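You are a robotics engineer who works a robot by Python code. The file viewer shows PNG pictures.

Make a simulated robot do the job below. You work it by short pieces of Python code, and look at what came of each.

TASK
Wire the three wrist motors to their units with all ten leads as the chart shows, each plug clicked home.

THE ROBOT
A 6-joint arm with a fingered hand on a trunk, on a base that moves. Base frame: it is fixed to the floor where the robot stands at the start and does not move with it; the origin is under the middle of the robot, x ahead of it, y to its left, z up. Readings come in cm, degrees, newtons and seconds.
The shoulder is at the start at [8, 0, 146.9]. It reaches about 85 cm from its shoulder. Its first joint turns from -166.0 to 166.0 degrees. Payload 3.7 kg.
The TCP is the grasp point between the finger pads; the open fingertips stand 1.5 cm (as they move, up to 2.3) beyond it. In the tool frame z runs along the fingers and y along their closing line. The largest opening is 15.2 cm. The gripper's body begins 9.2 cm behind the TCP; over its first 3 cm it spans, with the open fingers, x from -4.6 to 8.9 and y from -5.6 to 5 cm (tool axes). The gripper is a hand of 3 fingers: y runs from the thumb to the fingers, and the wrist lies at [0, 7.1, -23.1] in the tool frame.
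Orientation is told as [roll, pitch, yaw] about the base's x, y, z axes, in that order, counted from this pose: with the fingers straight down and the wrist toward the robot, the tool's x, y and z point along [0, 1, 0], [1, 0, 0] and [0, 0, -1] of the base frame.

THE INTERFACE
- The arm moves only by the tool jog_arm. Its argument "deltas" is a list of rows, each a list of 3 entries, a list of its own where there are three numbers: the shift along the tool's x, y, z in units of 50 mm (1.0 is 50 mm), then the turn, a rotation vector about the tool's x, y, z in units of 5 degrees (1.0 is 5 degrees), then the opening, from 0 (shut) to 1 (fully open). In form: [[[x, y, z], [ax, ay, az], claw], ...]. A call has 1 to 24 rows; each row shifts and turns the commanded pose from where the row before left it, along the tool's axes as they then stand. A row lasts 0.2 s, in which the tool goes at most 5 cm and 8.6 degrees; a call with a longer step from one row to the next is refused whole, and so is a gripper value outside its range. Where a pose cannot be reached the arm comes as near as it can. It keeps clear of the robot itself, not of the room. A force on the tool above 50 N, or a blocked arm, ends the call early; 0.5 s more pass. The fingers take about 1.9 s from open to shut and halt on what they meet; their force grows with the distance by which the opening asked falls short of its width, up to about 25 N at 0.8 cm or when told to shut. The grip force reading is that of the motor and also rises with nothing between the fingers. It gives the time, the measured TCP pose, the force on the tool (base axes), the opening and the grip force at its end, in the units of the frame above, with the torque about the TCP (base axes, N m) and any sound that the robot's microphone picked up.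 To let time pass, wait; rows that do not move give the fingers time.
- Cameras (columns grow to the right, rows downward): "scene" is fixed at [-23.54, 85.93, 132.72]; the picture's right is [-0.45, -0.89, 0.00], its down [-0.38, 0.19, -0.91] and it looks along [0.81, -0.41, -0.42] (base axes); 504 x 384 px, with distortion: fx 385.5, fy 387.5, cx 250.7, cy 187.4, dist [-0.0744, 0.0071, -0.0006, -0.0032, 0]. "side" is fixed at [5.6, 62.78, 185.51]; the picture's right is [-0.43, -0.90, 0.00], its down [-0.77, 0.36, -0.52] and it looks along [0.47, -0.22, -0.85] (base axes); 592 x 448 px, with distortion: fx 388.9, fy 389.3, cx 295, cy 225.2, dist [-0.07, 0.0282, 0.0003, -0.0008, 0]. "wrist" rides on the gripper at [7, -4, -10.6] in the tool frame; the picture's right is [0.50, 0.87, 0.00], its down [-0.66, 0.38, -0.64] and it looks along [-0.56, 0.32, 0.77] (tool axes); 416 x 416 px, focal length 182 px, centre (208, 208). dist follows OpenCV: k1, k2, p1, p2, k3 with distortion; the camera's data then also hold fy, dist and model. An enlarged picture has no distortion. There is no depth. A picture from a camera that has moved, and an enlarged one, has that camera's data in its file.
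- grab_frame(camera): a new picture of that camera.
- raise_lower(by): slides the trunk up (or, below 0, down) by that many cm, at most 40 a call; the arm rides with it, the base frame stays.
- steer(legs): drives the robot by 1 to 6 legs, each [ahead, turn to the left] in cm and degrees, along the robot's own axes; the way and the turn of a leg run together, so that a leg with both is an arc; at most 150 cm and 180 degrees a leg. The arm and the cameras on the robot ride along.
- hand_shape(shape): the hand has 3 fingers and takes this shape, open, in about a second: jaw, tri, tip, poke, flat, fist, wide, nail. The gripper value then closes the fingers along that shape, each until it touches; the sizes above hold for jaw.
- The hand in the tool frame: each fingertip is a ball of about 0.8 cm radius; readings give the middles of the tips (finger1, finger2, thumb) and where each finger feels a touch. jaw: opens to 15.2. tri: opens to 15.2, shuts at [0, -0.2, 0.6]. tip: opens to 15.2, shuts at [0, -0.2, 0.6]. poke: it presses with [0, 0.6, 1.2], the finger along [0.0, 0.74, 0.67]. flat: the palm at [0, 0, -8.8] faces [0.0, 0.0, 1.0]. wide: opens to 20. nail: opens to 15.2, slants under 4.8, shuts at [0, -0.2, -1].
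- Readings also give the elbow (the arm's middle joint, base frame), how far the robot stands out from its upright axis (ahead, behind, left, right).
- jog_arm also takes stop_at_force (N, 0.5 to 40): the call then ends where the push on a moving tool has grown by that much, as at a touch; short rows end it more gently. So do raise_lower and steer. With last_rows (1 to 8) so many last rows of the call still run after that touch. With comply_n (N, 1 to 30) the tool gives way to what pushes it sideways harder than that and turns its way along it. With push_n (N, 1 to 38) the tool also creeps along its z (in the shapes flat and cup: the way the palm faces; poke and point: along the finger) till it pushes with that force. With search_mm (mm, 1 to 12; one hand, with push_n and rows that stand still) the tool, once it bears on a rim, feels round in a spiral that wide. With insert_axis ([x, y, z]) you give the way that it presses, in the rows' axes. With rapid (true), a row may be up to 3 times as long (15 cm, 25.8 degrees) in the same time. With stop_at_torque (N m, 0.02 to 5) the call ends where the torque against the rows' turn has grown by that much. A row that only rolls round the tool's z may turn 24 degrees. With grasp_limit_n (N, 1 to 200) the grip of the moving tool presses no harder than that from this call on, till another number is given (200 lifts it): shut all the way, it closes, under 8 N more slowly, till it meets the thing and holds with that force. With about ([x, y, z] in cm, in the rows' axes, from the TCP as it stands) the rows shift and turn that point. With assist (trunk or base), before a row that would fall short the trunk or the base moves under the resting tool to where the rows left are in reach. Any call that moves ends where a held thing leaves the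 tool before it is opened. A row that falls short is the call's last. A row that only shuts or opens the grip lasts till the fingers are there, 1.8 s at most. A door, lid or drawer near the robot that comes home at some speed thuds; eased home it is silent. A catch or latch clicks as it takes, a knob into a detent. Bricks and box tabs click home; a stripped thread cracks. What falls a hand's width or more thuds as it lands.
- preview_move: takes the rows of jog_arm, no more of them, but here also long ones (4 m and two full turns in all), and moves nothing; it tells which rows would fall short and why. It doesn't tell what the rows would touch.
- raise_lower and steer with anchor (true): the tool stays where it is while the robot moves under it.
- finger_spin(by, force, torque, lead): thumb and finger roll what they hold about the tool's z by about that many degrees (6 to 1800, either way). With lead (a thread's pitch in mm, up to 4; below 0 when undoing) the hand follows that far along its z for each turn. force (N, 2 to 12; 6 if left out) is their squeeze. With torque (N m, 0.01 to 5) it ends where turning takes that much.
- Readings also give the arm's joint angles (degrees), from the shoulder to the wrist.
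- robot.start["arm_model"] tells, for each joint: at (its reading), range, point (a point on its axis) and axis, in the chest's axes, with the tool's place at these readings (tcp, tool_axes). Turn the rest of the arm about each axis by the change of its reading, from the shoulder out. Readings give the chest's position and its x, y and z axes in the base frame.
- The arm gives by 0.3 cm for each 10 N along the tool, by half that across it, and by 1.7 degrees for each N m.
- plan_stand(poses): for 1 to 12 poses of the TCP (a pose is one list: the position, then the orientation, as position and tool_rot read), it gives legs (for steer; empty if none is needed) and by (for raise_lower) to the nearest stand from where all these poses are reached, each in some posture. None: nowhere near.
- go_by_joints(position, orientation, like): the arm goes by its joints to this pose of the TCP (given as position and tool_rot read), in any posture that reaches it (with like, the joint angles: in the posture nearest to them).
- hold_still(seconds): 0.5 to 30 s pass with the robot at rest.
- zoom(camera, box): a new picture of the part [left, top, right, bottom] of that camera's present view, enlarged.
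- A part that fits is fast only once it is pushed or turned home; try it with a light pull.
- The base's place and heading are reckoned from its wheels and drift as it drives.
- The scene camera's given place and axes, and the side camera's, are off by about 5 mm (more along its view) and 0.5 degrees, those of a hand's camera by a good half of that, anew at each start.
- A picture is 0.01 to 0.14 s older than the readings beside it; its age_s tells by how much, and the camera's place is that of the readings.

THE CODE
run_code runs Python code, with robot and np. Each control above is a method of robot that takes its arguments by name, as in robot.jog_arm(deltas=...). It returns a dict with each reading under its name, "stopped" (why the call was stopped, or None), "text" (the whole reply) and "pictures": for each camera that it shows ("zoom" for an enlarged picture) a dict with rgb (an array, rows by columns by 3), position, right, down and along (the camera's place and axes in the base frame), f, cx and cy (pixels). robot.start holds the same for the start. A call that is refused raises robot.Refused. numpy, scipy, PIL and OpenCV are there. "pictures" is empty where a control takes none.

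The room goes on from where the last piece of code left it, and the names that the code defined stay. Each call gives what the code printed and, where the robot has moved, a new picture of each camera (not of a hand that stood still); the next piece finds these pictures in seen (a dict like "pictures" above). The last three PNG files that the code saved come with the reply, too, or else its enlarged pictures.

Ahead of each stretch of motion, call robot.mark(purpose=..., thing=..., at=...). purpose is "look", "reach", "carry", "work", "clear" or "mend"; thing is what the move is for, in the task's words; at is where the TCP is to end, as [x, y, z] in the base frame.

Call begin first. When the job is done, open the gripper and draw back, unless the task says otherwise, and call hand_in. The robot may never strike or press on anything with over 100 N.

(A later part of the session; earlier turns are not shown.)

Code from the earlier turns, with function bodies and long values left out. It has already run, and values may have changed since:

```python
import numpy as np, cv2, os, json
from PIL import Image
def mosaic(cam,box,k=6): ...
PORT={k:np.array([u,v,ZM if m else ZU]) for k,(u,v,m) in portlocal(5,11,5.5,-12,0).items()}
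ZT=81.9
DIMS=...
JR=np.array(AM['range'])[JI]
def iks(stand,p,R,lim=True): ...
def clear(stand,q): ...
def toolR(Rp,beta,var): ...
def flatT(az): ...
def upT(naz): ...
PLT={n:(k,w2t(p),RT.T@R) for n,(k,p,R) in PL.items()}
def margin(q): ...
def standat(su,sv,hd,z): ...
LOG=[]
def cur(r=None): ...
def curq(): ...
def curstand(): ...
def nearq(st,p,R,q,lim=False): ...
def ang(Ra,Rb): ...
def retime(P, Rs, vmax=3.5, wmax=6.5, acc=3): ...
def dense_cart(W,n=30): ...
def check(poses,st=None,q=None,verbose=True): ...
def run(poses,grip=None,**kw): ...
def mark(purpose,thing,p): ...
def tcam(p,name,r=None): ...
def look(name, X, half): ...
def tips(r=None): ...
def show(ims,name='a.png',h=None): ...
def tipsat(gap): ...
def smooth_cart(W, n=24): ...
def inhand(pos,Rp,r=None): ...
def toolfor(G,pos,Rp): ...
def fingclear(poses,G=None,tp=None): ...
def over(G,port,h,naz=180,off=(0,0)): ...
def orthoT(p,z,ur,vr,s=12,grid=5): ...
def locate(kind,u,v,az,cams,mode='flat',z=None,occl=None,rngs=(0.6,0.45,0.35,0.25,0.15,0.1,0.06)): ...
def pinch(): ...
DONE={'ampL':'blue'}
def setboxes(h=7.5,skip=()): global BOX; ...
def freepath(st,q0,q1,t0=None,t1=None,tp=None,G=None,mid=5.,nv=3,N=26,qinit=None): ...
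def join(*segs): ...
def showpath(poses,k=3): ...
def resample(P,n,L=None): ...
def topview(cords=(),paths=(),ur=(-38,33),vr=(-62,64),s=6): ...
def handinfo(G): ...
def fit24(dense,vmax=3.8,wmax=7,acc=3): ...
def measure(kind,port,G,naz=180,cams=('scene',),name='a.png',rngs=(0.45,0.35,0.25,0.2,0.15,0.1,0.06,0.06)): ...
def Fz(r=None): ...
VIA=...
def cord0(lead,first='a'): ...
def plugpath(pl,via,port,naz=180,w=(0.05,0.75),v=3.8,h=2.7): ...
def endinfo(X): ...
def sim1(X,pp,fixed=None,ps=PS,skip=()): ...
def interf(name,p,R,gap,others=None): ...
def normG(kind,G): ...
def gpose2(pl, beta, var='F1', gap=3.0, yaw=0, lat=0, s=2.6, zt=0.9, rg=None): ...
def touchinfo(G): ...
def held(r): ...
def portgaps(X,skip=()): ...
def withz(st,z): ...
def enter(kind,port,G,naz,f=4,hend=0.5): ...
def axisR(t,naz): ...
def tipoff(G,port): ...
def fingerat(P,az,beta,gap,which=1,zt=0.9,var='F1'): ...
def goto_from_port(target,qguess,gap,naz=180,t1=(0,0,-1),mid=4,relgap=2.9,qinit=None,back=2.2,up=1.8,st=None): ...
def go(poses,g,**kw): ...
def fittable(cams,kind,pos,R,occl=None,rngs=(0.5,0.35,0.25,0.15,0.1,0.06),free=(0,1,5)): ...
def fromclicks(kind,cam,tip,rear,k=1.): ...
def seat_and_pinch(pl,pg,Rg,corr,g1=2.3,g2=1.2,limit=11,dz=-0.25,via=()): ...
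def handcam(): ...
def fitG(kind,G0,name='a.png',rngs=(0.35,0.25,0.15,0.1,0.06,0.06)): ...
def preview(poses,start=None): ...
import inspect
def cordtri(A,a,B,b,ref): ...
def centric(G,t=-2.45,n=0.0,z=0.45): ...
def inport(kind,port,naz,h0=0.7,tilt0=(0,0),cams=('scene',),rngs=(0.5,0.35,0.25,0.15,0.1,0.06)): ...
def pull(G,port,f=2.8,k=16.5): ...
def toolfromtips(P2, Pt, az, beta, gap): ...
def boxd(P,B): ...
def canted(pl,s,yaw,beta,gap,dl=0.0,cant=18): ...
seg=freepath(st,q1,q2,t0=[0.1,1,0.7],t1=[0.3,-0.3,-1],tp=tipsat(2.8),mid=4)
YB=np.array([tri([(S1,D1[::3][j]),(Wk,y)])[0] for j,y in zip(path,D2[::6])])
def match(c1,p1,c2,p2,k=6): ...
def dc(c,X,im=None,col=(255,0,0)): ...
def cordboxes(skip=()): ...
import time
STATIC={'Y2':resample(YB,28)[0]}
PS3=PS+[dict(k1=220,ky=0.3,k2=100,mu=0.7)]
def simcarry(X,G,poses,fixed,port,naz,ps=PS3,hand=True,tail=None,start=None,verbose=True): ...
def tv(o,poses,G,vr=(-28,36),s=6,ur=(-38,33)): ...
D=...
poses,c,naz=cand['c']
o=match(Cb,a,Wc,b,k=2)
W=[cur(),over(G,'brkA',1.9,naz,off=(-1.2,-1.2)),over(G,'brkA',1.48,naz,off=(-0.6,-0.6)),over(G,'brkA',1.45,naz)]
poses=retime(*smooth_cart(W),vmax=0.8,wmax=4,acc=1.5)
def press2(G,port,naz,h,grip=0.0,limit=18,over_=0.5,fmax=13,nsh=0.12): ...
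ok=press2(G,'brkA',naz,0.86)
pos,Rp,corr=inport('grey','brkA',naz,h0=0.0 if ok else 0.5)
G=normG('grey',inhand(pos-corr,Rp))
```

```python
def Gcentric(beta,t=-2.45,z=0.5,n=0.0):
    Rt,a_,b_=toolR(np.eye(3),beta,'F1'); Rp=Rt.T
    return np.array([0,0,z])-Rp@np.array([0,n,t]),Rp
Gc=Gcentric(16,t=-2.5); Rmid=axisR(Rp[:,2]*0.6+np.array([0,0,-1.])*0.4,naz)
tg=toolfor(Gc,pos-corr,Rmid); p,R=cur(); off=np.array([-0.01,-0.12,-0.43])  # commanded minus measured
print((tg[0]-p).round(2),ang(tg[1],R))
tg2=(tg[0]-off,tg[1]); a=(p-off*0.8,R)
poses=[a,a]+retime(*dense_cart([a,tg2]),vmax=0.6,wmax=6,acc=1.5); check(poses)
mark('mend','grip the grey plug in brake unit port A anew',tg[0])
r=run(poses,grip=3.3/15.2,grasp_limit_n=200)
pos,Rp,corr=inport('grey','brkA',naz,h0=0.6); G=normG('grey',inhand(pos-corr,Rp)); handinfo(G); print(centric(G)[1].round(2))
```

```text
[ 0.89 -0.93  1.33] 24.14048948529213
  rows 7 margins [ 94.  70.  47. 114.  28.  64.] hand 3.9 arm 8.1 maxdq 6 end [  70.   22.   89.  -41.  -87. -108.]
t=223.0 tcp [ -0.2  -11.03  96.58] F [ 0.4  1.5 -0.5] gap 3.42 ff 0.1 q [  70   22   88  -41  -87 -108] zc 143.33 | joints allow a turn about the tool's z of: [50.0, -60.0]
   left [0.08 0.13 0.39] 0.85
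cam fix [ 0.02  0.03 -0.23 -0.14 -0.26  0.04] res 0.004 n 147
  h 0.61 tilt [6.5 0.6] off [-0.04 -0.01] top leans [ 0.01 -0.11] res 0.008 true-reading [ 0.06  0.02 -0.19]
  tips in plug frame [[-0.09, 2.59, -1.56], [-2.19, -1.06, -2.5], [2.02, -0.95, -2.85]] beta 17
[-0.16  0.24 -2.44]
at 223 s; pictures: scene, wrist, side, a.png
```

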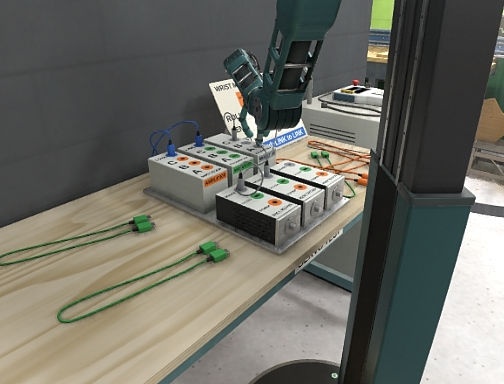

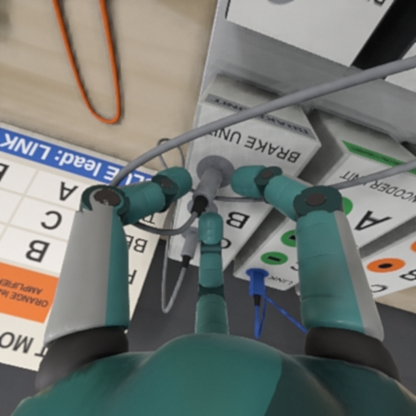

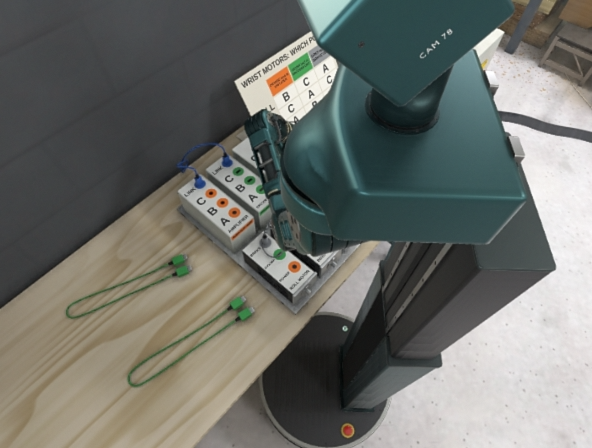

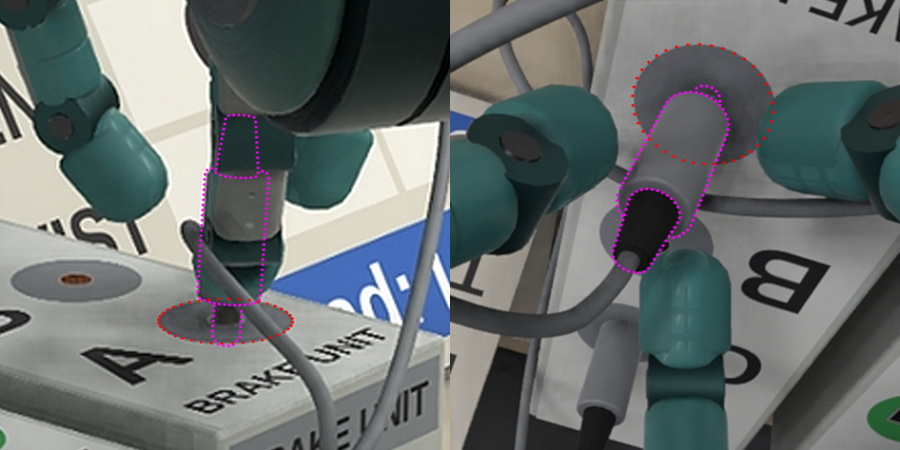

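```python
Gc,c_=centric(G,t=-2.45,n=0.05); posr=pos-corr
tg=toolfor(Gc,posr,Rp); r=run([tg]*4,grip=0,grasp_limit_n=20); print(r['fingertips'])
pos,Rp,corr=inport('grey','brkA',naz,h0=0.6,tilt0=(5,0)); G=normG('grey',inhand(pos-corr,Rp)); handinfo(G); touchinfo(G)
```

```text
t=228.0 tcp [-5.000e-02 -1.126e+01  9.654e+01] F [ 0.5  0.9 -0.3] gap 1.33 ff 17.0 q [  70   23   87  -42  -87 -107] zc 143.33 | mean force: [-0.23, 0.13, 0.37] ; touch: [[0.52, 0.42, 0.75], [-0.66, 0.39, 0.59], [-0.17, -0.91, 0.57]] ; joints allow a turn about the tool's z of: [50.0, -60.0]
   left [-0.12 -0.01  0.02] 0.32
[[1.2, 0.75, 0.71], [-1.41, 0.77, 0.64], [0.01, -1.61, 0.62]]
cam fix [-0.14  0.01 -0.23 -0.14 -0.28  0.09] res 0.004 n 129
  h 0.60 tilt [3.7 2. ] off [ 0.   -0.03] top leans [ 0.04 -0.06] res 0.008 true-reading [-0.09 -0.   -0.18]
  tips in plug frame [[0.16, 1.36, -1.81], [-1.17, -0.8, -2.45], [1.6, -0.74, -2.51]] beta 15
  touches in plug frame [[0.1, 0.62, -1.97], [-0.46, -0.34, -2.39], [0.91, -0.55, -2.5]]
at 228 s; pictures: scene, wrist, side, a.png
```

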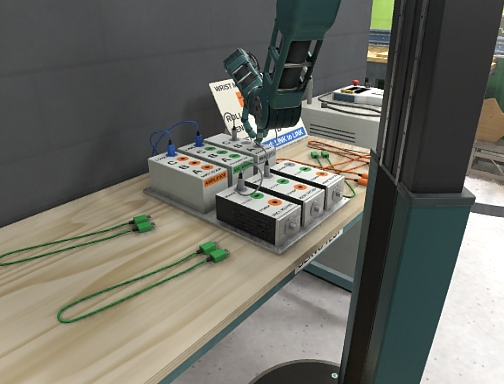

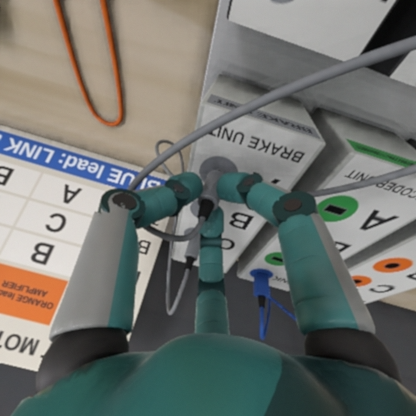

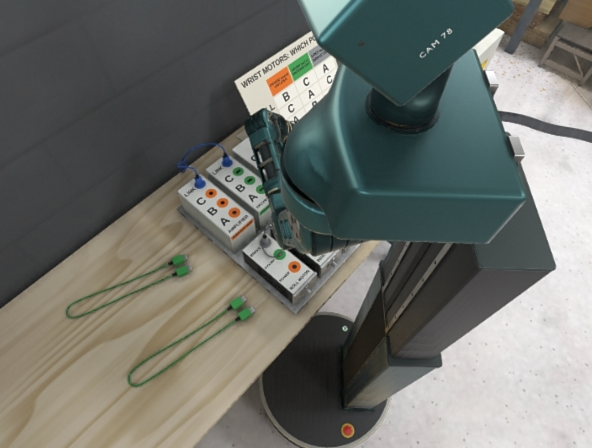

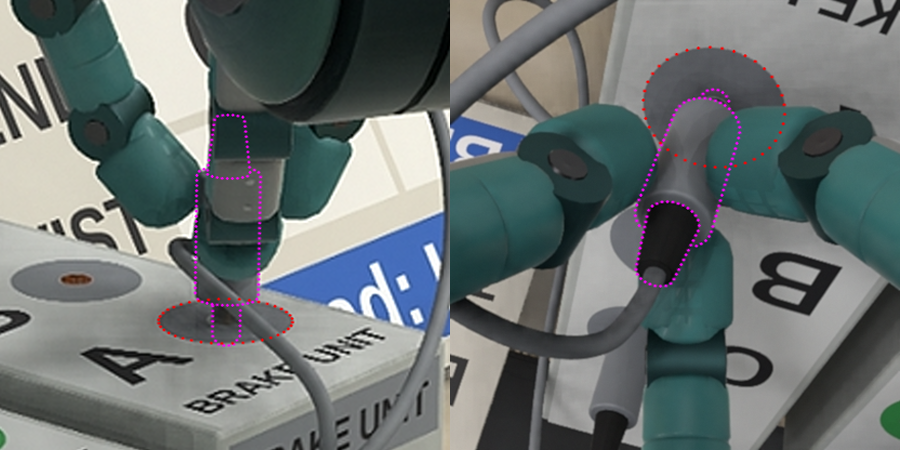

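```python
Gt=normG('grey',inhand(pos,Rp))
poses=[over(Gt,'brkA',h,naz) for h in(0.55,0.4,0.2,0.0,-0.2,-0.4,-0.55)]
poses[0]=(0.5*(poses[0][0]+cur()[0]),poses[0][1])
mark('work','press grey plug home in brake unit port A',poses[3][0])
r=run(poses,stop_at_force=13)
if 'snap' in r['text']:
    mark('work','light pull on grey plug in brake unit port A',cur()[0]+[0,0,0.2]); r=pull(G,'brkA',f=2.0,k=19)
pos,Rp,corr=inport('grey','brkA',naz,h0=0.0); G=normG('grey',inhand(pos-corr,Rp)); handinfo(G)
```

```text
t=229.9 tcp [-7.000e-02 -1.098e+01  9.599e+01] F [-1.9  0.6  8.3] gap 1.34 ff 20.0 q [  69   19   89  -44  -83 -104] zc 143.5 | touch: [[0.56, 0.39, 0.57], [-0.77, 0.55, 0.51], [-0.23, -0.95, 0.54]] ; joints allow a turn about the tool's z of: [60.0, -60.0]
   left [-0.12 -0.02 -0.6 ] 0.33
cam fix [-0.02 -0.07 -0.25  0.05 -0.38  0.18] res 0.003 n 91
  h -0.36 tilt [ 0.8 16. ] off [-0.12 -0.  ] top leans [ 0.27 -0.01] res 0.015 true-reading [ 0.05 -0.03 -0.19]
  tips in plug frame [[0.37, 1.31, -2.2], [-0.8, -0.22, -3.23], [1.53, -0.43, -2.92]] beta 29
at 230 s; pictures: scene, wrist, side, a.png
```

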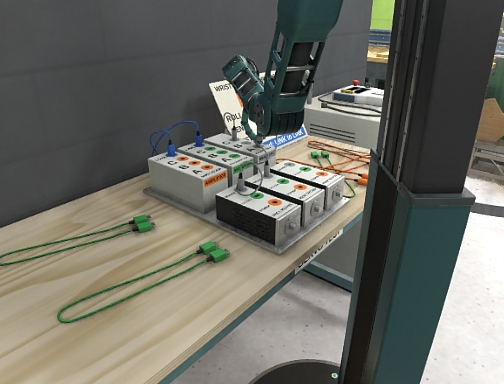

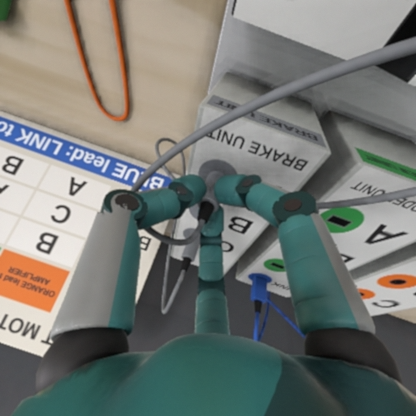

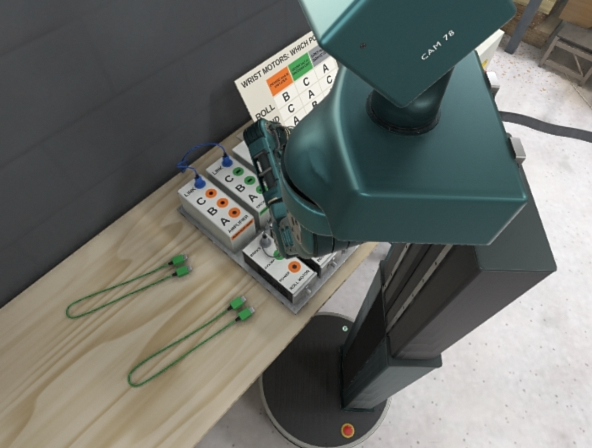

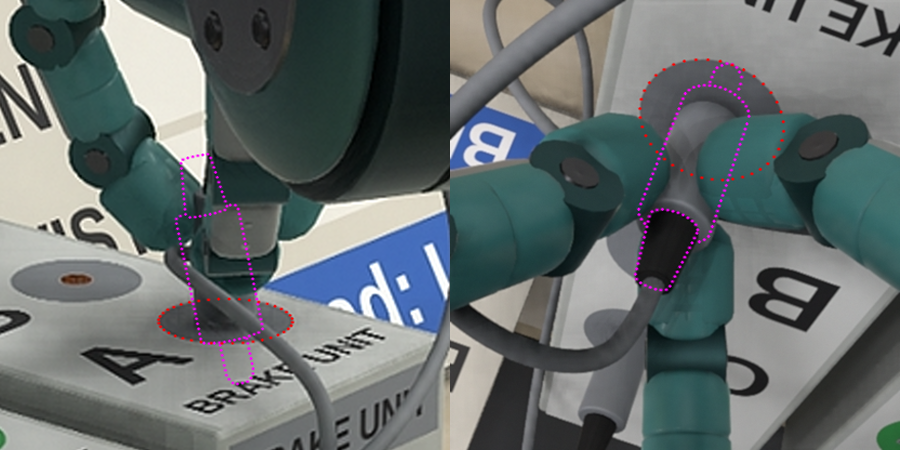

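```python
pos,Rp,corr=inport('grey','brkA',naz,h0=0.35,rngs=(0.3,0.25,0.15,0.1,0.06)); a=np.array(Image.open('a.png'))
p,R=cur(); r=run([(p+[-0.03*i,0.01*i,-0.15*i],R) for i in range(1,4)],stop_at_force=8)
if 'snap' in r['text']:
    mark('work','light pull on grey plug in brake unit port A',cur()[0]+[0,0,0.2]); r=pull(G,'brkA',f=2.0,k=15)
pos,Rp,corr=inport('grey','brkA',naz,h0=0.05,rngs=(0.3,0.25,0.15,0.1,0.06)); G=normG('grey',inhand(pos-corr,Rp)); handinfo(G)
```

```text
cam fix [-0.02 -0.07 -0.25  0.05 -0.38  0.18] res 0.003 n 91
  h 0.63 tilt [ 0.1 -4.4] off [-0.   -0.01] top leans [-0.08 -0.  ] res 0.019 true-reading [ 0.05 -0.03 -0.19]
t=230.7 tcp [ -0.23 -10.98  95.68] F [-1.1 -0.5 12.8] gap 1.34 ff 19.5 q [  69   19   89  -44  -83 -103] zc 143.42 | touch: [[0.56, 0.37, 0.57], [-0.71, 0.49, 0.45], [-0.2, -0.93, 0.48]] ; joints allow a turn about the tool's z of: [60.0, -60.0] ; heard: snap
   left [ 0.08  0.04 -0.14] 0.14
t=232.3 tcp [ -0.18 -10.92  95.77] F [-0.6  0.6  0.3] gap 1.32 ff 13.7 q [  69   19   89  -44  -84 -104] zc 143.39 | touch: [[0.44, 0.43, 0.67], [-0.64, 0.54, 0.43], [-0.22, -0.94, 0.52]] ; joints allow a turn about the tool's z of: [50.0, -60.0]
   left [-0.05 -0.07  0.9 ] 0.71
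   pull -0.3 N, hand rose 0.09 of 0.99
cam fix [-0.08 -0.01  0.   -0.05 -0.27  0.03] res 0.003 n 79
  h -0.01 tilt [-0.1  0.9] off [-0.01  0.  ] top leans [0.02 0.  ] res 0.004 true-reading [-0.04 -0.01  0.05]
  tips in plug frame [[0.1, 1.23, -2.12], [-1.09, -0.54, -2.59], [1.32, -0.55, -2.69]] beta 16
at 232 s; pictures: scene, wrist, side, a.png
```

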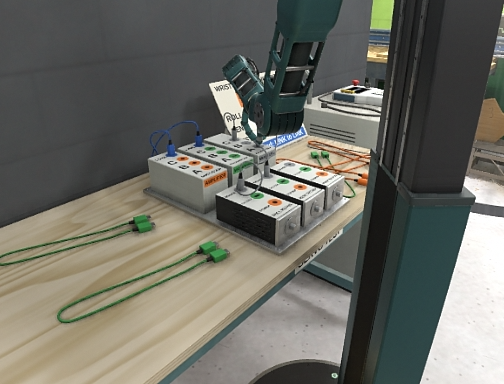

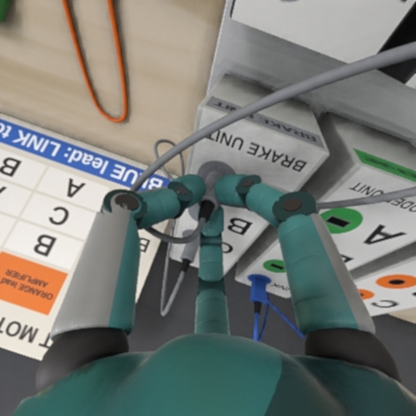

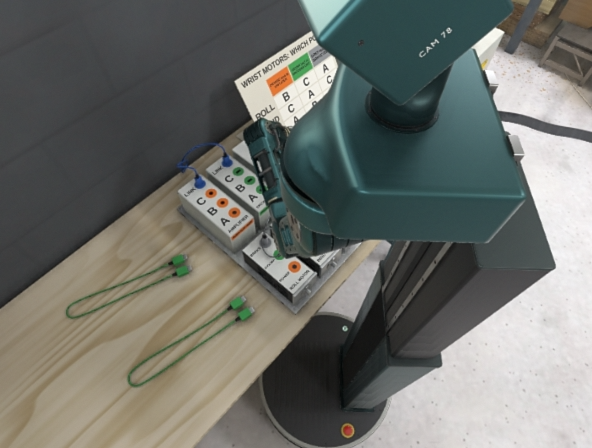

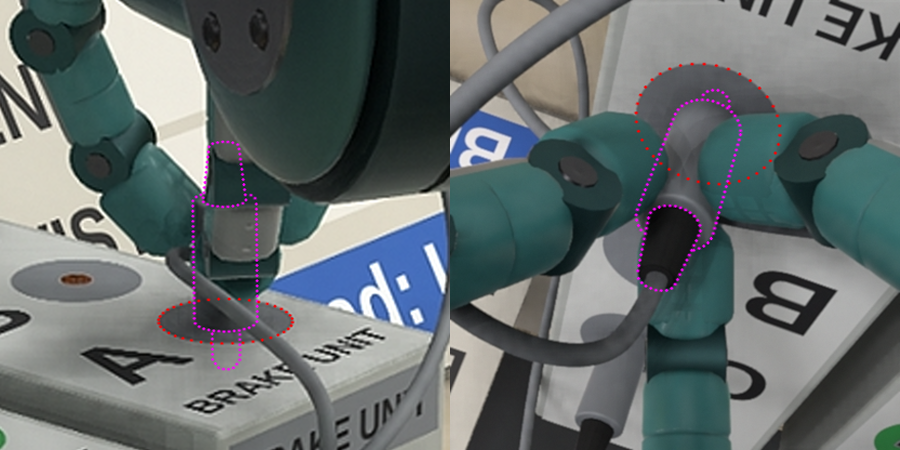

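```python
p,R=cur(); r=run([(p+[0,0,0.1],R),(p+[0,0,0.2],R)]); print('pull',-Fz(),(cur()[0]-p).round(2)); DONE['brkA']='grey'
pos,Rp,corr=inport('grey','brkA',naz,h0=0.0,rngs=(0.3,0.25,0.15,0.1,0.06))
SC=tcam(mosaic('scene',[130,100,380,260],k=4),'scene'); Image.fromarray(SC['rgb']).save('a.png')
print(JR, curstand())
```

```text
t=233.2 tcp [ -0.21 -10.95  96.06] F [-0.7 -0.1 -2.4] gap 1.27 ff 19.9 q [  69   19   90  -44  -84 -104] zc 143.39 | touch: [[0.53, 0.43, 0.71], [-0.7, 0.49, 0.49], [-0.18, -0.88, 0.55]] ; joints allow a turn about the tool's z of: [50.0, -60.0]
   left [ 0.02  0.03 -0.09] 0.0
pull 2.4 [-0.02 -0.03  0.29]
cam fix [ 0.04 -0.08 -0.25  0.02 -0.31  0.05] res 0.004 n 83
  h -0.04 tilt [-0.3  3.9] off [-0.04  0.  ] top leans [0.07 0.01] res 0.007 true-reading [ 0.09 -0.07 -0.2 ]
[[-164.  164.]
 [ -66.  124.]
 [   2.  147.]
 [-164.  164.]
 [-115.   55.]
 [-172.  172.]] (np.float64(-43.66175637650464), np.float64(14.72372694828166), np.float64(40.21882186320275), np.float64(143.1401431149845))
at 233 s; pictures: scene, wrist, side, a.png
```

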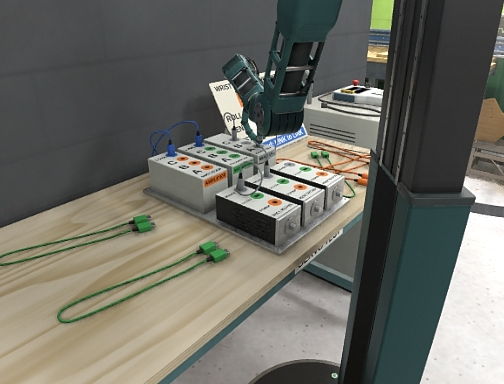

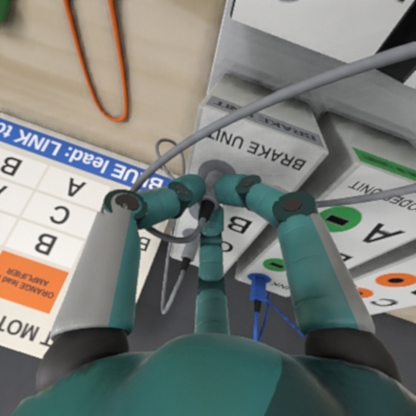

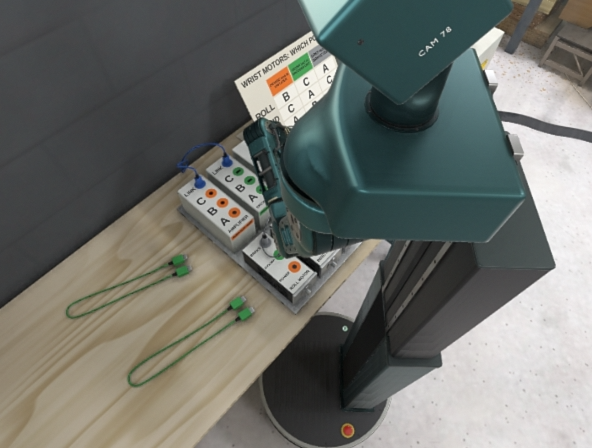

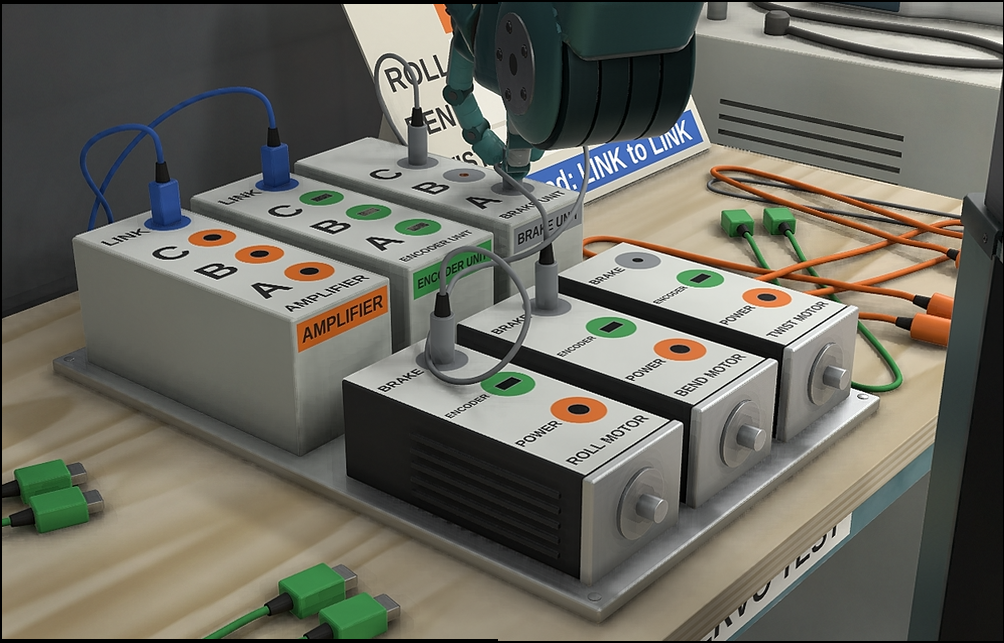

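```python
def Gof(kind,beta=38,var='F1',s=2.5):
    pl=(kind,np.array([0,0,ZT+DIMS[kind][1]/2]),flatT(0)); p,R=gpose2(pl,beta,var=var,gap={'green':3.2,'grey':2.3,'orange':2.8}[kind],s=s); return R.T@(pl[1]-p),R.T@pl[2]
def sols(st,p,R,mg=4):
    o=[]
    for q in iks(st,p,R):
        if margin(q).min()>mg and q[2]>22 and q[1]>-19 and abs(q[0])<150 and abs(q[4])>8:
            h,a=clear(st,q)
            if a>1.5: o.append(q)
    return o
def pairscore(st,A,Bs):
    best=None
    for qa in sols(st,*A):
        for qb in sols(st,*Bs[0]):
            if all(any(np.abs(x-qb).max()<25 for x in sols(st,*B,mg=2)) for B in Bs[1:]):
                d=np.abs(qa-qb).max()
                if best is None or d<best[0]: best=(d,qa,qb)
    return best
setboxes(h=7); t0=time.time()
tasks=[('G2a','rollE'),('G2a','encC'),('G1b','twistE'),('G1b','encB')]
for var,beta in(('F1',38),('T',45)):
    Gg=Gof('green',beta,var)
    for n,port in tasks:
        A=toolfor(Gg,*PLT[n][1:]); Bs=[over(Gg,port,h,180) for h in(0,4)]
        print(var,n,port)
        for su in(-33,-38,-43,-48,-53,-58):
            s=''
            for sv in(45,37,29,21,13,5,-3):
                b=[(pairscore(standat(su,sv,30,z),A,Bs),z) for z in(146,138,130)]; b=[(x[0],z,x) for x,z in b if x]
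                if b: d,z,x=min(b,key=lambda y:y[0]); s+=' %3d@%d%s'%(d,z,'+' if x[2][4]>0 else '-')
                else: s+='    .    '
            print('  ',su,s)
print(time.time()-t0)
```

```text
F1 G2a rollE
   -33     .        .        .        .        .        .        .    
   -38   85@138-    .        .        .        .        .        .    
   -43   96@146-    .        .        .        .        .        .    
   -48  185@146+ 318@130-    .        .        .        .        .    
   -53  147@138+ 310@130-  60@146-    .        .     102@130-    .    
   -58  278@146+ 164@146- 301@130-    .        .        .        .    
F1 G2a encC
   -33     .        .      92@146-  91@146-  82@146-  68@138-    .    
   -38  146@138+ 314@130-  78@146-  78@146-  72@146-  62@138-    .    
   -43  144@138+ 306@130-  67@146-  68@146-  64@146-  64@138-    .    
   -48  300@130- 300@130- 301@130-  60@146-  58@138-  53@130-    .    
   -53     .     294@130- 295@130-    .      56@138-  55@130-    .    
   -58     .        .     287@130-    .        .        .        .    
F1 G1b twistE
   -33   99@130- 292@146-    .     312@138-    .        .        .    
   -38   93@130-    .     325@138-    .        .        .        .    
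   -43   89@130- 326@138-    .        .        .        .        .    
   -48     .        .        .        .        .        .        .    
   -53     .        .        .        .        .        .        .    
   -58     .        .        .        .        .        .        .    
F1 G1b encB
   -33     .     159@146+    .      78@138-    .        .        .    
   -38  327@130-    .      69@138-    .        .        .        .    
   -43  328@130-  61@138-    .        .        .        .        .    
   -48     .        .        .        .        .        .        .    
   -53     .        .        .        .        .        .        .    
   -58     .        .        .        .        .        .        .    
T G2a rollE
   -33   96@146-    .        .        .        .        .        .    
   -38   85@146-    .        .        .        .        .        .    
   -43   79@146-  85@146-    .        .        .        .        .    
   -48     .        .        .        .        .        .        .    
   -53     .        .        .        .        .        .        .    
   -58     .        .        .        .        .        .        .    
T G2a encC
   -33   84@138-    .        .        .        .        .        .    
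   -38   91@130-    .        .        .        .        .        .    
   -43     .        .        .        .        .        .        .    
   -48     .        .        .        .        .        .        .    
   -53     .        .        .        .        .        .        .    
   -58     .        .        .        .        .        .        .    
T G1b twistE
   -33     .        .        .        .        .        .        .    
   -38     .        .        .        .        .        .        .    
   -43     .        .        .        .        .        .        .    
   -48     .        .        .        .        .        .        .    
   -53     .        .        .        .        .        .        .    
   -58     .        .        .        .        .        .        .    
T G1b encB
   -33     .        .        .        .        .        .        .    
   -38     .        .        .        .        .        .        .    
   -43     .        .        .        .        .        .        .    
   -48     .        .        .        .        .        .        .    
   -53     .        .        .        .        .        .        .    
   -58     .        .        .        .        .        .        .    
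0.7132167816162109
at 233 s; pictures: none, as the robot has not moved
```

```python
def fmap(tag,poses,sus,svs,zs=(147,143,139,135,131,127),hd=30):
    print(tag,'   v:',''.join('%9d'%v for v in svs))
    for su in sus:
        s=''
        for sv in svs:
            e=''
            for sign in(-1,1):
                for z in zs:
                    st=standat(su,sv,hd,z); S=[q for q in sols(st,*poses[0]) if q[4]*sign>0 and all(any(np.abs(x-q).max()<25 for x in sols(st,*B,mg=2)) for B in poses[1:])]
                    if S: e='%d%s%d'%(z%100,'n' if sign<0 else 'P',round(S[0][5]/10)); break
                if e: break
            s+='%9s'%(e or '.')
        print('   %4d      '%su+' '*(len(tag)-3),s)
Gg=Gof('green',38,'F1'); svs=(40,33,26,19,12,5,-2,-9,-16,-23,-30); sus=(-33,-38,-43,-48,-53,-58,-63)
for port in('rollE','twistE','encC','encB'): fmap(port.ljust(6),[over(Gg,port,h,180) for h in(0,4)],sus,svs)
for n in('G2a','G2b','G1a','G1b'):
    p,R=toolfor(Gg,*PLT[n][1:]); fmap(n.ljust(6),[(p,R),(p+[0,0,4],R)],(-28,)+sus[:-1],svs[:8],zs=(147,143,139,135,131,127,122,117))
```

```text
rollE     v:        40       33       26       19       12        5       -2       -9      -16      -23      -30
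    -33              47n14        .        .        .        .        .        .        .        .        .        .
    -38              47n14        .        .        .        .        .        .        .        .        .        .
    -43              47n15        .        .        .        .        .    47n-4        .        .        .        .
    -48             31n-17   39n-17        .        .        .        .    47n-5    47n-5    47n-4    47n-3    43n-3
    -53             39n-17   47n-16   47n-12        .    35n-9    47n-6    47n-5    47n-5    47n-4    47n-3    39n-4
    -58             47n-17   47n-14   47n-11    47n-8    47n-7    47n-6    47n-6    47n-5    47n-4    47n-3    39n-3
    -63             47n-15   47n-12   47n-10    47n-8    47n-7    47n-6    47n-6    47n-5    47n-4    43n-4    31n-5
twistE    v:        40       33       26       19       12        5       -2       -9      -16      -23      -30
    -33              47n12    47n13    47n14    47n14        .        .        .        .        .        .        .
    -38              47n12    47n14    47n14    47n14        .        .        .        .        .        .        .
    -43              47n12    47n14    47n15    47n15        .        .        .        .        .    47n-4    47n-4
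    -48              43n14    47n14    47n15   27n-16   35n-16        .        .        .        .    47n-5    47n-5
    -53              43n14    47n15   27n-16   35n-16   47n-16   47n-12        .        .    47n-6    47n-5    47n-5
    -58              39n15    47n14   35n-17   43n-16   47n-14   47n-11    47n-9    47n-7    47n-6    47n-6    47n-5
    -63              35P-1   31n-17   39n-16   47n-16   47n-13   47n-10    47n-9    47n-7    47n-7    47n-6    47n-5
encC      v:        40       33       26       19       12        5       -2       -9      -16      -23      -30
    -33             35n-16   47n-17   47n-15   47n-12   47n-10    47n-8    47n-7    47n-7    47n-6    47n-6    47n-5
    -38             39n-16   47n-16   47n-14   47n-12   47n-10    47n-8    47n-8    47n-7    47n-6    47n-5    47n-4
    -43             43n-17   47n-15   47n-12   47n-11    47n-9    47n-8    47n-7    47n-7    47n-6    47n-5    43n-5
    -48             39n-15   43n-13   47n-11   47n-10    47n-9    47n-8    47n-7    47n-6    47n-5    43n-5    39n-5
    -53             31n-14   39n-13   43n-11    47n-8    47n-8    47n-7    47n-6    47n-5    43n-6    39n-5    27n-6
    -58                  .   31n-12    39n-9   39n-10    43n-7    43n-7    43n-6    39n-7    35n-6    27n-7        .
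    -63                  .        .   27n-11   31n-10    35n-8    35n-8    35n-7    31n-7        .        .        .
encB      v:        40       33       26       19       12        5       -2       -9      -16      -23      -30
    -33             31n-17   39n-17   47n-16   47n-14   47n-10    47n-8    47n-7    47n-6    47n-6    47n-5    47n-5
    -38             35n-16   47n-17   47n-15   47n-12   47n-10    47n-8    47n-7    47n-7    47n-6    47n-6    47n-5
    -43             39n-16   47n-16   47n-14   47n-12   47n-10    47n-8    47n-8    47n-7    47n-6    47n-5    47n-4
    -48             43n-17   47n-15   47n-12   47n-11    47n-9    47n-8    47n-7    47n-7    47n-6    47n-5    43n-5
    -53             39n-15   43n-13   47n-11   47n-10    47n-9    47n-8    47n-7    47n-6    47n-5    43n-5    39n-5
    -58             31n-14   39n-13   43n-11    47n-8    47n-8    47n-7    47n-6    47n-5    43n-6    39n-5    27n-6
    -63                  .   31n-12    39n-9   39n-10    43n-7    43n-7    43n-6    39n-7    35n-6    27n-7        .
G2a       v:        40       33       26       19       12        5       -2       -9
    -28                  .        .   47n-14   47n-14   47n-13   43n-13        .        .
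    -33                  .   47n-16   47n-15   47n-14   47n-14   43n-14   35n-14        .
    -38              35n16    27n16   47n-16   47n-15   47n-14   39n-15   31n-15        .
    -43              39n16    31n16   47n-16   47n-15   43n-15   39n-15   27n-16        .
    -48              39n16    35n17    27n17   47n-15   39n-16   35n-15   22n-16        .
    -53              39n16    35n17   47n-16   43n-16        .   31n-16        .        .
    -58              39n16    35n17    27n16    22n17        .        .        .        .
G2b       v:        40       33       26       19       12        5       -2       -9
    -28                  .        .   47n-13   47n-13   47n-13   43n-13        .        .
    -33                  .        .   47n-14   47n-14   47n-13   43n-13   35n-13        .
    -38                  .   47n-16   47n-15   47n-14   47n-14   39n-14        .        .
    -43              35n16    27n16   47n-16   47n-15   43n-15   39n-14   31n-14        .
    -48              39n17    31n17   47n-16   47n-15   43n-15   35n-15   27n-15        .
    -53              39n17    31n16   47n-16   43n-16   39n-15   31n-16   22n-16        .
    -58              39n17    31n16    27n17        .   35n-16   27n-16        .        .
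G1a       v:        40       33       26       19       12        5       -2       -9
    -28              31n16   47n-16   43n-16   39n-16   35n-15   22n-16        .        .
    -33              31n17    27n17        .   35n-16   27n-16   17n-16        .        .
    -38              27n16    22n16    17n17        .        .        .        .        .
    -43              27n17    17n16        .        .        .        .        .        .
    -48              22n17        .        .        .        .        .        .        .
    -53                  .        .        .        .        .        .        .        .
    -58                  .        .        .        .        .        .        .        .
G1b       v:        40       33       26       19       12        5       -2       -9
    -28              31n17   47n-16   47n-14   43n-14   35n-15   27n-15        .        .
    -33              31n17    22n16   43n-15   39n-15   31n-15        .        .        .
    -38              27n16    22n16   39n-16        .        .        .        .        .
    -43              27n17    22n17        .        .        .        .        .        .
    -48              22n16    17n17        .        .        .        .        .        .
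    -53              17n17        .        .        .        .        .        .        .
    -58                  .        .        .        .        .        .        .        .
at 233 s; pictures: none, as the robot has not moved
```

```python
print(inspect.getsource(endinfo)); print(type(cord0), VIA)
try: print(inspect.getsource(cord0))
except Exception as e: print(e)
SD=tcam(mosaic('side',[40,230,290,410],k=4),'side'); SC2=tcam(mosaic('scene',[0,200,250,335],k=4),'scene')
show([orthoT(x,ZT+0.3,(-30,20),(18,66),s=12) for x in (SD,SC2)])
```

```text
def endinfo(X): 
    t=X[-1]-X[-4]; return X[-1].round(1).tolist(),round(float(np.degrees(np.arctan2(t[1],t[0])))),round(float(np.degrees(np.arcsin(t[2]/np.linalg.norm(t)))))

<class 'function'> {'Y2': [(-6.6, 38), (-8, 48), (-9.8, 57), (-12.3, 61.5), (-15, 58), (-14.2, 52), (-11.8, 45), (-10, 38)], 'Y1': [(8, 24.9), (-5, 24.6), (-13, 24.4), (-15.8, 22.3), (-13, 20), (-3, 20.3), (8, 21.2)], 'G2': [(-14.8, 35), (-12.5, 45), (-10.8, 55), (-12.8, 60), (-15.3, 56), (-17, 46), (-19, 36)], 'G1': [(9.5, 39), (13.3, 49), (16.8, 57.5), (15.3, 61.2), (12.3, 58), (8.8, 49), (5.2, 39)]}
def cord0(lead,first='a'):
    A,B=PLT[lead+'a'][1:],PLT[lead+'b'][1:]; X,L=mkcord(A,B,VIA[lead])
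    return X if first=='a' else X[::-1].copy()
at 233 s; pictures: a.png
```

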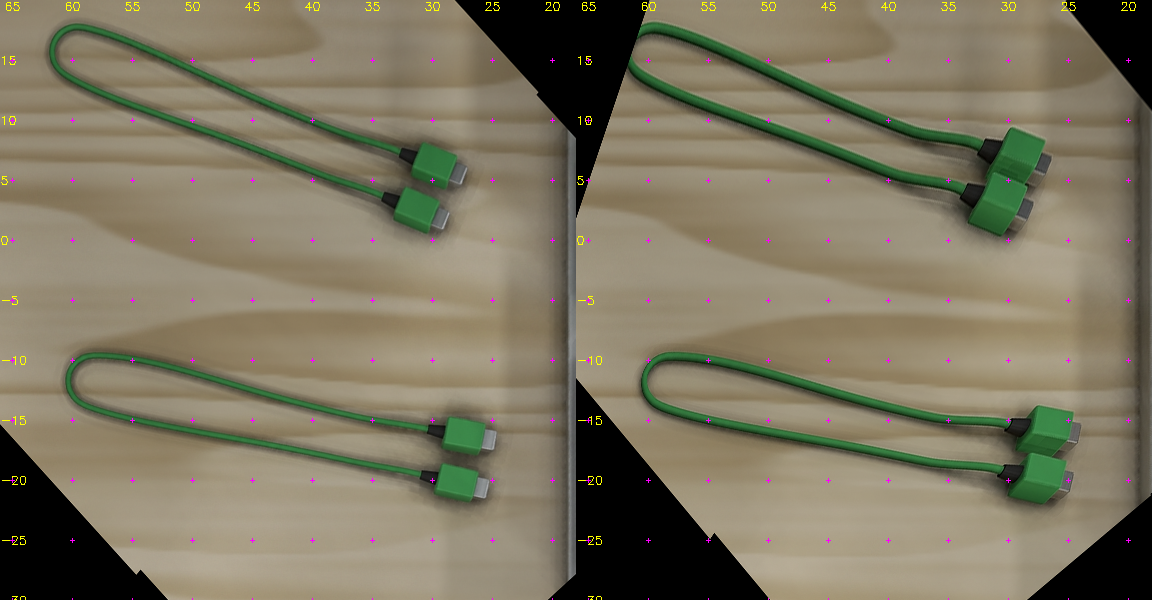

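```python
VIA['G1']=[(9.6,39),(13.5,49),(17.2,57.5),(17.5,60.5),(15.3,61.8),(12.8,59),(9,49),(5.0,39)]
VIA['G2']=[(-15,35),(-12.5,45),(-10,55),(-9.9,59),(-12,60.4),(-14.2,58),(-16.3,48),(-18.6,36)]
ims=[]; t0=time.time()
for lead,first,port,via in[('G1','b','encC',[(2,26,92),(7,12,101)]),('G1','a','encC',[(5,25,92),(8,12,101)]),('G1','b','encB',[(1,26,92),(3,12,101)]),('G2','a','rollE',[(-17,23,90),(-19,15,96)]),('G2','b','rollE',[(-21,23,90),(-20,15,96)]),('G2','a','encB',[(-14,23,92),(-5,12,103)]),('G2','b','twistE',[(-21,22,91),(-22,5,98)])]:
    X=cord0(lead,first); pp=plugpath(PLT[lead+first],via,port,180); o=sim1(X,pp,None,PS3)
    print(lead,first,port,[endinfo(x) for x in o],[portgaps(x,[port]) for x in o])
    ims.append(topview([(c_,x) for c_,x in zip([(0,0,0),(150,0,150),(0,150,150)],o)],[[p for p,R in pp]],vr=(-20,64),s=4))
Image.fromarray(np.vstack([np.hstack(ims[:4]),np.hstack(ims[4:]+[ims[0]*0])])).save('a.png'); print(time.time()-t0)
```

```text
G1 b encC [([21.1, 21.0, 82.6], -74, 0), ([3.9, 30.1, 82.6], -162, 0), ([4.1, 30.4, 82.6], -170, 0)] [{'ampB': (2.0, 3.0)}, {'ampC': (0.8, 2.1)}, {'ampC': (2.1, 2.5)}]
G1 a encC [([-5.5, 31.2, 82.6], -142, 0), ([2.7, 29.8, 82.6], -83, 0), ([2.6, 29.8, 82.6], -83, 0)] [{'ampC': (2.3, 3.7)}, {'ampC': (0.5, 2.1)}, {'ampC': (0.7, 2.7)}]
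G1 b encB [([19.6, 22.0, 82.6], -73, 0), ([3.9, 30.0, 82.6], -160, 0), ([4.1, 30.2, 82.6], -166, 0)] [{'ampB': (1.7, 4.0)}, {'ampB': (0.0, 2.0)}, {'ampB': (0.8, 2.8)}]
G2 a rollE [([-21.2, 25.8, 82.6], -77, 0), ([-19.6, 26.6, 82.6], -76, 0), ([-19.7, 26.6, 82.6], -81, 0)] [{}, {}, {}]
G2 b rollE [([-16.1, 24.2, 82.6], -137, 0), ([-17.9, 26.4, 82.6], -135, 0), ([-17.9, 26.5, 82.6], -132, 0)] [{}, {}, {}]
G2 a encB [([-25.5, 27.0, 82.6], -146, 0), ([-21.0, 26.6, 82.6], -102, 0), ([-20.3, 26.6, 82.6], -89, 0)] [{'ampB': (1.3, 4.2)}, {'ampA': (1.7, 3.2)}, {'ampA': (1.0, 4.7)}]
G2 b twistE [([0.9, 25.1, 82.6], -30, 0), ([-15.6, 23.9, 82.6], -125, 0), ([-14.2, 23.6, 82.6], -115, 0)] [{'rollP': (1.0, 0.5), 'bendE': (0.6, 2.3)}, {'rollE': (2.1, 0.8), 'bendE': (0.7, 0.4)}, {'rollE': (2.3, 0.7), 'rollP': (2.1, 0.5), 'bendE': (1.5, 1.0)}]
73.73266100883484
at 233 s; pictures: a.png
```

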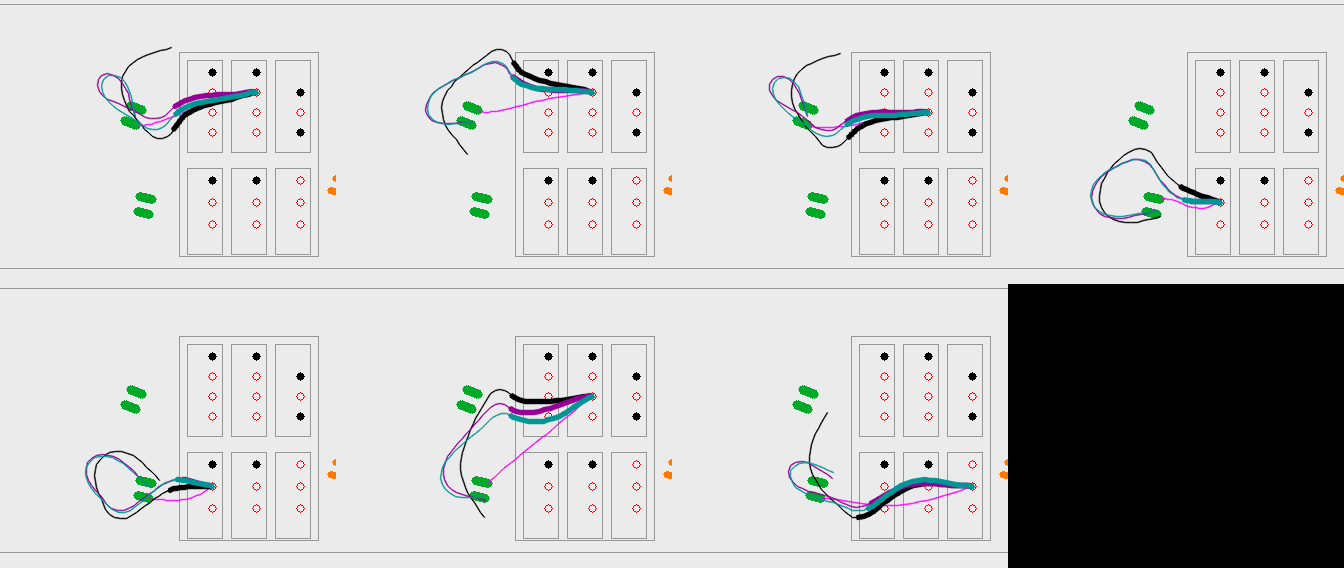

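```python
st=curstand()
for n,v in(('G1a',(5.3,28.45,-112)),('G1b',(1.6,29.9,-113)),('G2a',(-16.8,25.9,-101)),('G2b',(-20.7,26.6,-103))):
    PLT[n],_=locate('green',*v,[look('scene',np.array([v[0],v[1],82.6]),8),look('side',np.array([v[0],v[1],82.6]),8)])
for yaw in(0,8,15,22):
    for beta in(34,40,46):
        pg,Rg=gpose2(PLT['G1a'],beta,gap=3.3,s=2.4,yaw=yaw); Gx=inhand(*PLT['G1a'][1:]); Gx=(Rg.T@(PLT['G1a'][1]-pg),Rg.T@PLT['G1a'][2]); s=''
        for z in(143,139,135,131,127,123):
            for q in sols(withz(st,z),pg,Rg,mg=2):
                e=[x for x in sols(withz(st,z),*over(Gx,'encC',0,180),mg=2)]
                s+=' %d%s'%(z,q.round().astype(int).tolist())+('->'+str(e[0].round().astype(int).tolist()) if e else '')
        print(yaw,beta,s.replace(', ',','))
```

```text
green [ 5.32 28.45 82.68] az -112.0 pitch 0.0 roll 0.0 res 0.008
green [ 1.59 29.93 82.69] az -112.7 pitch 0.0 roll 0.0 res 0.007
green [-16.77  25.95  82.67] az -101.0 pitch 0.0 roll 0.0 res 0.009
green [-20.73  26.57  82.68] az -103.2 pitch 0.0 roll 0.0 res 0.008
0 34  127[7,47,36,-46,-89,-169]
0 40  131[8,44,39,-43,-83,-166]
0 46  135[10,40,39,-40,-76,-162]->[67,3,111,-13,-42,-127] 131[10,38,53,-39,-85,-170]
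8 34 
8 40  135[7,41,35,-44,-74,-166]->[62,4,112,-23,-46,-128]
8 46  139[9,39,32,-42,-65,-162]->[64,0,103,-28,-29,-118]
15 34  135[5,42,29,-49,-71,-168]->[58,6,111,-32,-51,-129] 123[5,35,68,-46,-94,168]
15 40  123[6,33,75,-41,-94,167]
15 46  123[8,32,82,-36,-95,166]
22 34  127[4,31,68,-44,-86,167] 123[4,31,76,-44,-92,161]
22 40  127[6,29,75,-39,-87,165] 123[6,30,82,-39,-93,160]
22 46  143[8,34,33,-43,-54,-169]->[59,-2,91,-79,-21,-77] 131[8,26,74,-34,-80,169]->[59,0,116,-36,-36,-125] 127[8,27,81,-34,-87,164] 123[8,29,87,-34,-94,160]
at 233 s; pictures: 882_zoom.png, 883_zoom.png, 884_zoom.png
```

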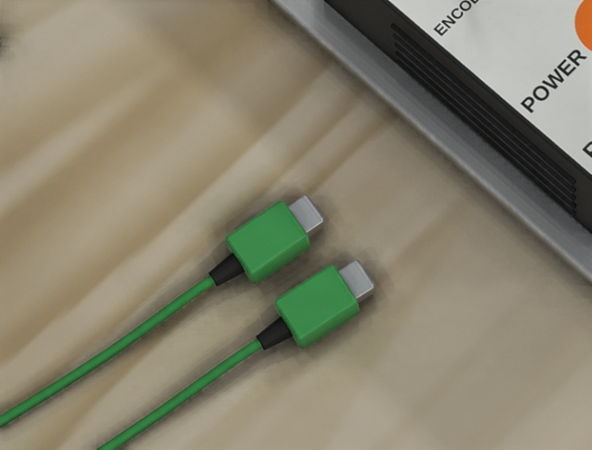

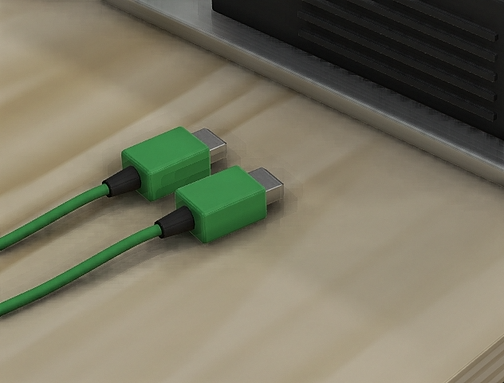

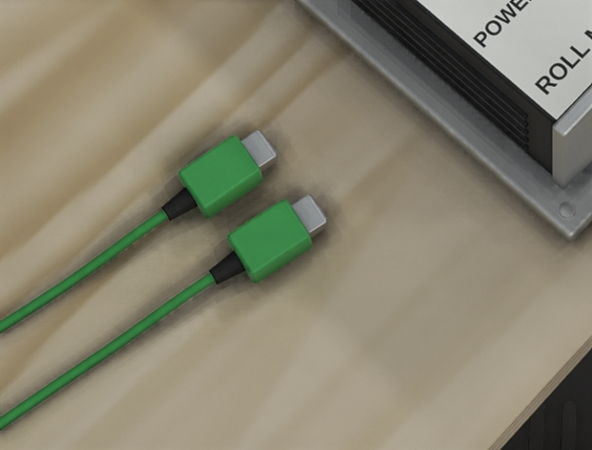

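```python
for l in LOG:
    if 'snap' in l['text'] and l['time']<60:
        for n in('ampL','encL'):
            T=tips(l)-PORT[n]
            if np.abs(T).max()<5: print(n,T.round(2).tolist(),np.degrees(np.arccos(-cur(l)[1][2,2])).round())
pl=PLT['G1a']; t=pl[2][:,2]; side=pl[2][:,0]; print('side',side.round(2),(PLT['G1b'][1]-pl[1])@pl[2])
pg,Rg=gpose2(pl,42,gap=3.3,s=2.65,yaw=2); st2=withz(st,st[3]-9)
for b_,u_ in((3,3),(3,0.4),(0,0),(0,4)): print(b_,u_,[q.round().astype(int).tolist() for q in sols(st2,pg-b_*t+[0,0,u_],Rg,mg=0)],interf('G1a',pg-b_*t+[0,0,u_]+0.3*side,Rg,3.3))
Gx=(Rg.T@(pl[1]-pg),Rg.T@pl[2]); print([q.round().astype(int).tolist() for h in(0,3,8) for q in sols(st2,*over(Gx,'encC',h,180))])
pre=(pg-3*t+0.3*side+[0,0,2.6],Rg); hi=(pre[0]+[0,0,9],Rg)
p,R=cur(); a=(p+[0,0,-0.1],R); b=(p+[-0.8,0.8,7],R)
q1=nearq(st,*b,curq()); q2=nearq(st,*hi,np.array([10,40,39,-40,-76,-162.])); print(q1.round(),q2.round()); setboxes(h=9)
seg=freepath(st,q1,q2,t0=[-0.1,0.5,1],t1=[0,0.4,-1],tp=tipsat(3.3),mid=4); D=join(dense_cart([a,b]),seg)
poses=[a]*2+fit24(D); c=check(poses); showpath(poses,2); print(fingclear(poses[6:],tp=tipsat(3.3))); preview(poses[:24])
```

```text
ampL [[-1.72, -0.08, 2.51], [-0.58, 1.2, 2.12], [-0.44, -1.59, 2.22]] 42.0
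encL [[-1.36, 0.05, 2.55], [-0.35, 1.36, 2.27], [-0.27, -1.45, 2.38]] 31.0
side [ 0.93 -0.37  0.  ] [-4.0093854   0.01598616  0.01808275]
3 3 [[6, 52, 22, -43, -75, -159]] {}
3 0.4 [] {}
0 0 [[8, 44, 32, -43, -76, -162]] {'G1a': [-0.11, 0.6], 'G1b': [-0.57, -0.67]}
0 4 [[8, 40, 49, -41, -85, -171]] {}
[[65, 5, 114, -15, -49, -130], [65, 7, 118, -14, -56, -132], [65, 12, 124, -12, -66, -134]]
Traceback (most recent call last):
  File "code168", line 13, in <module>
    q1=nearq(st,*b,curq()); q2=nearq(st,*hi,np.array([10,40,39,-40,-76,-162.])); print(q1.round(),q2.round()); setboxes(h=9)
                                                                                                  ^^^^^^^^
AttributeError: 'NoneType' object has no attribute 'round'
at 233 s; pictures: none, as the robot has not moved
```

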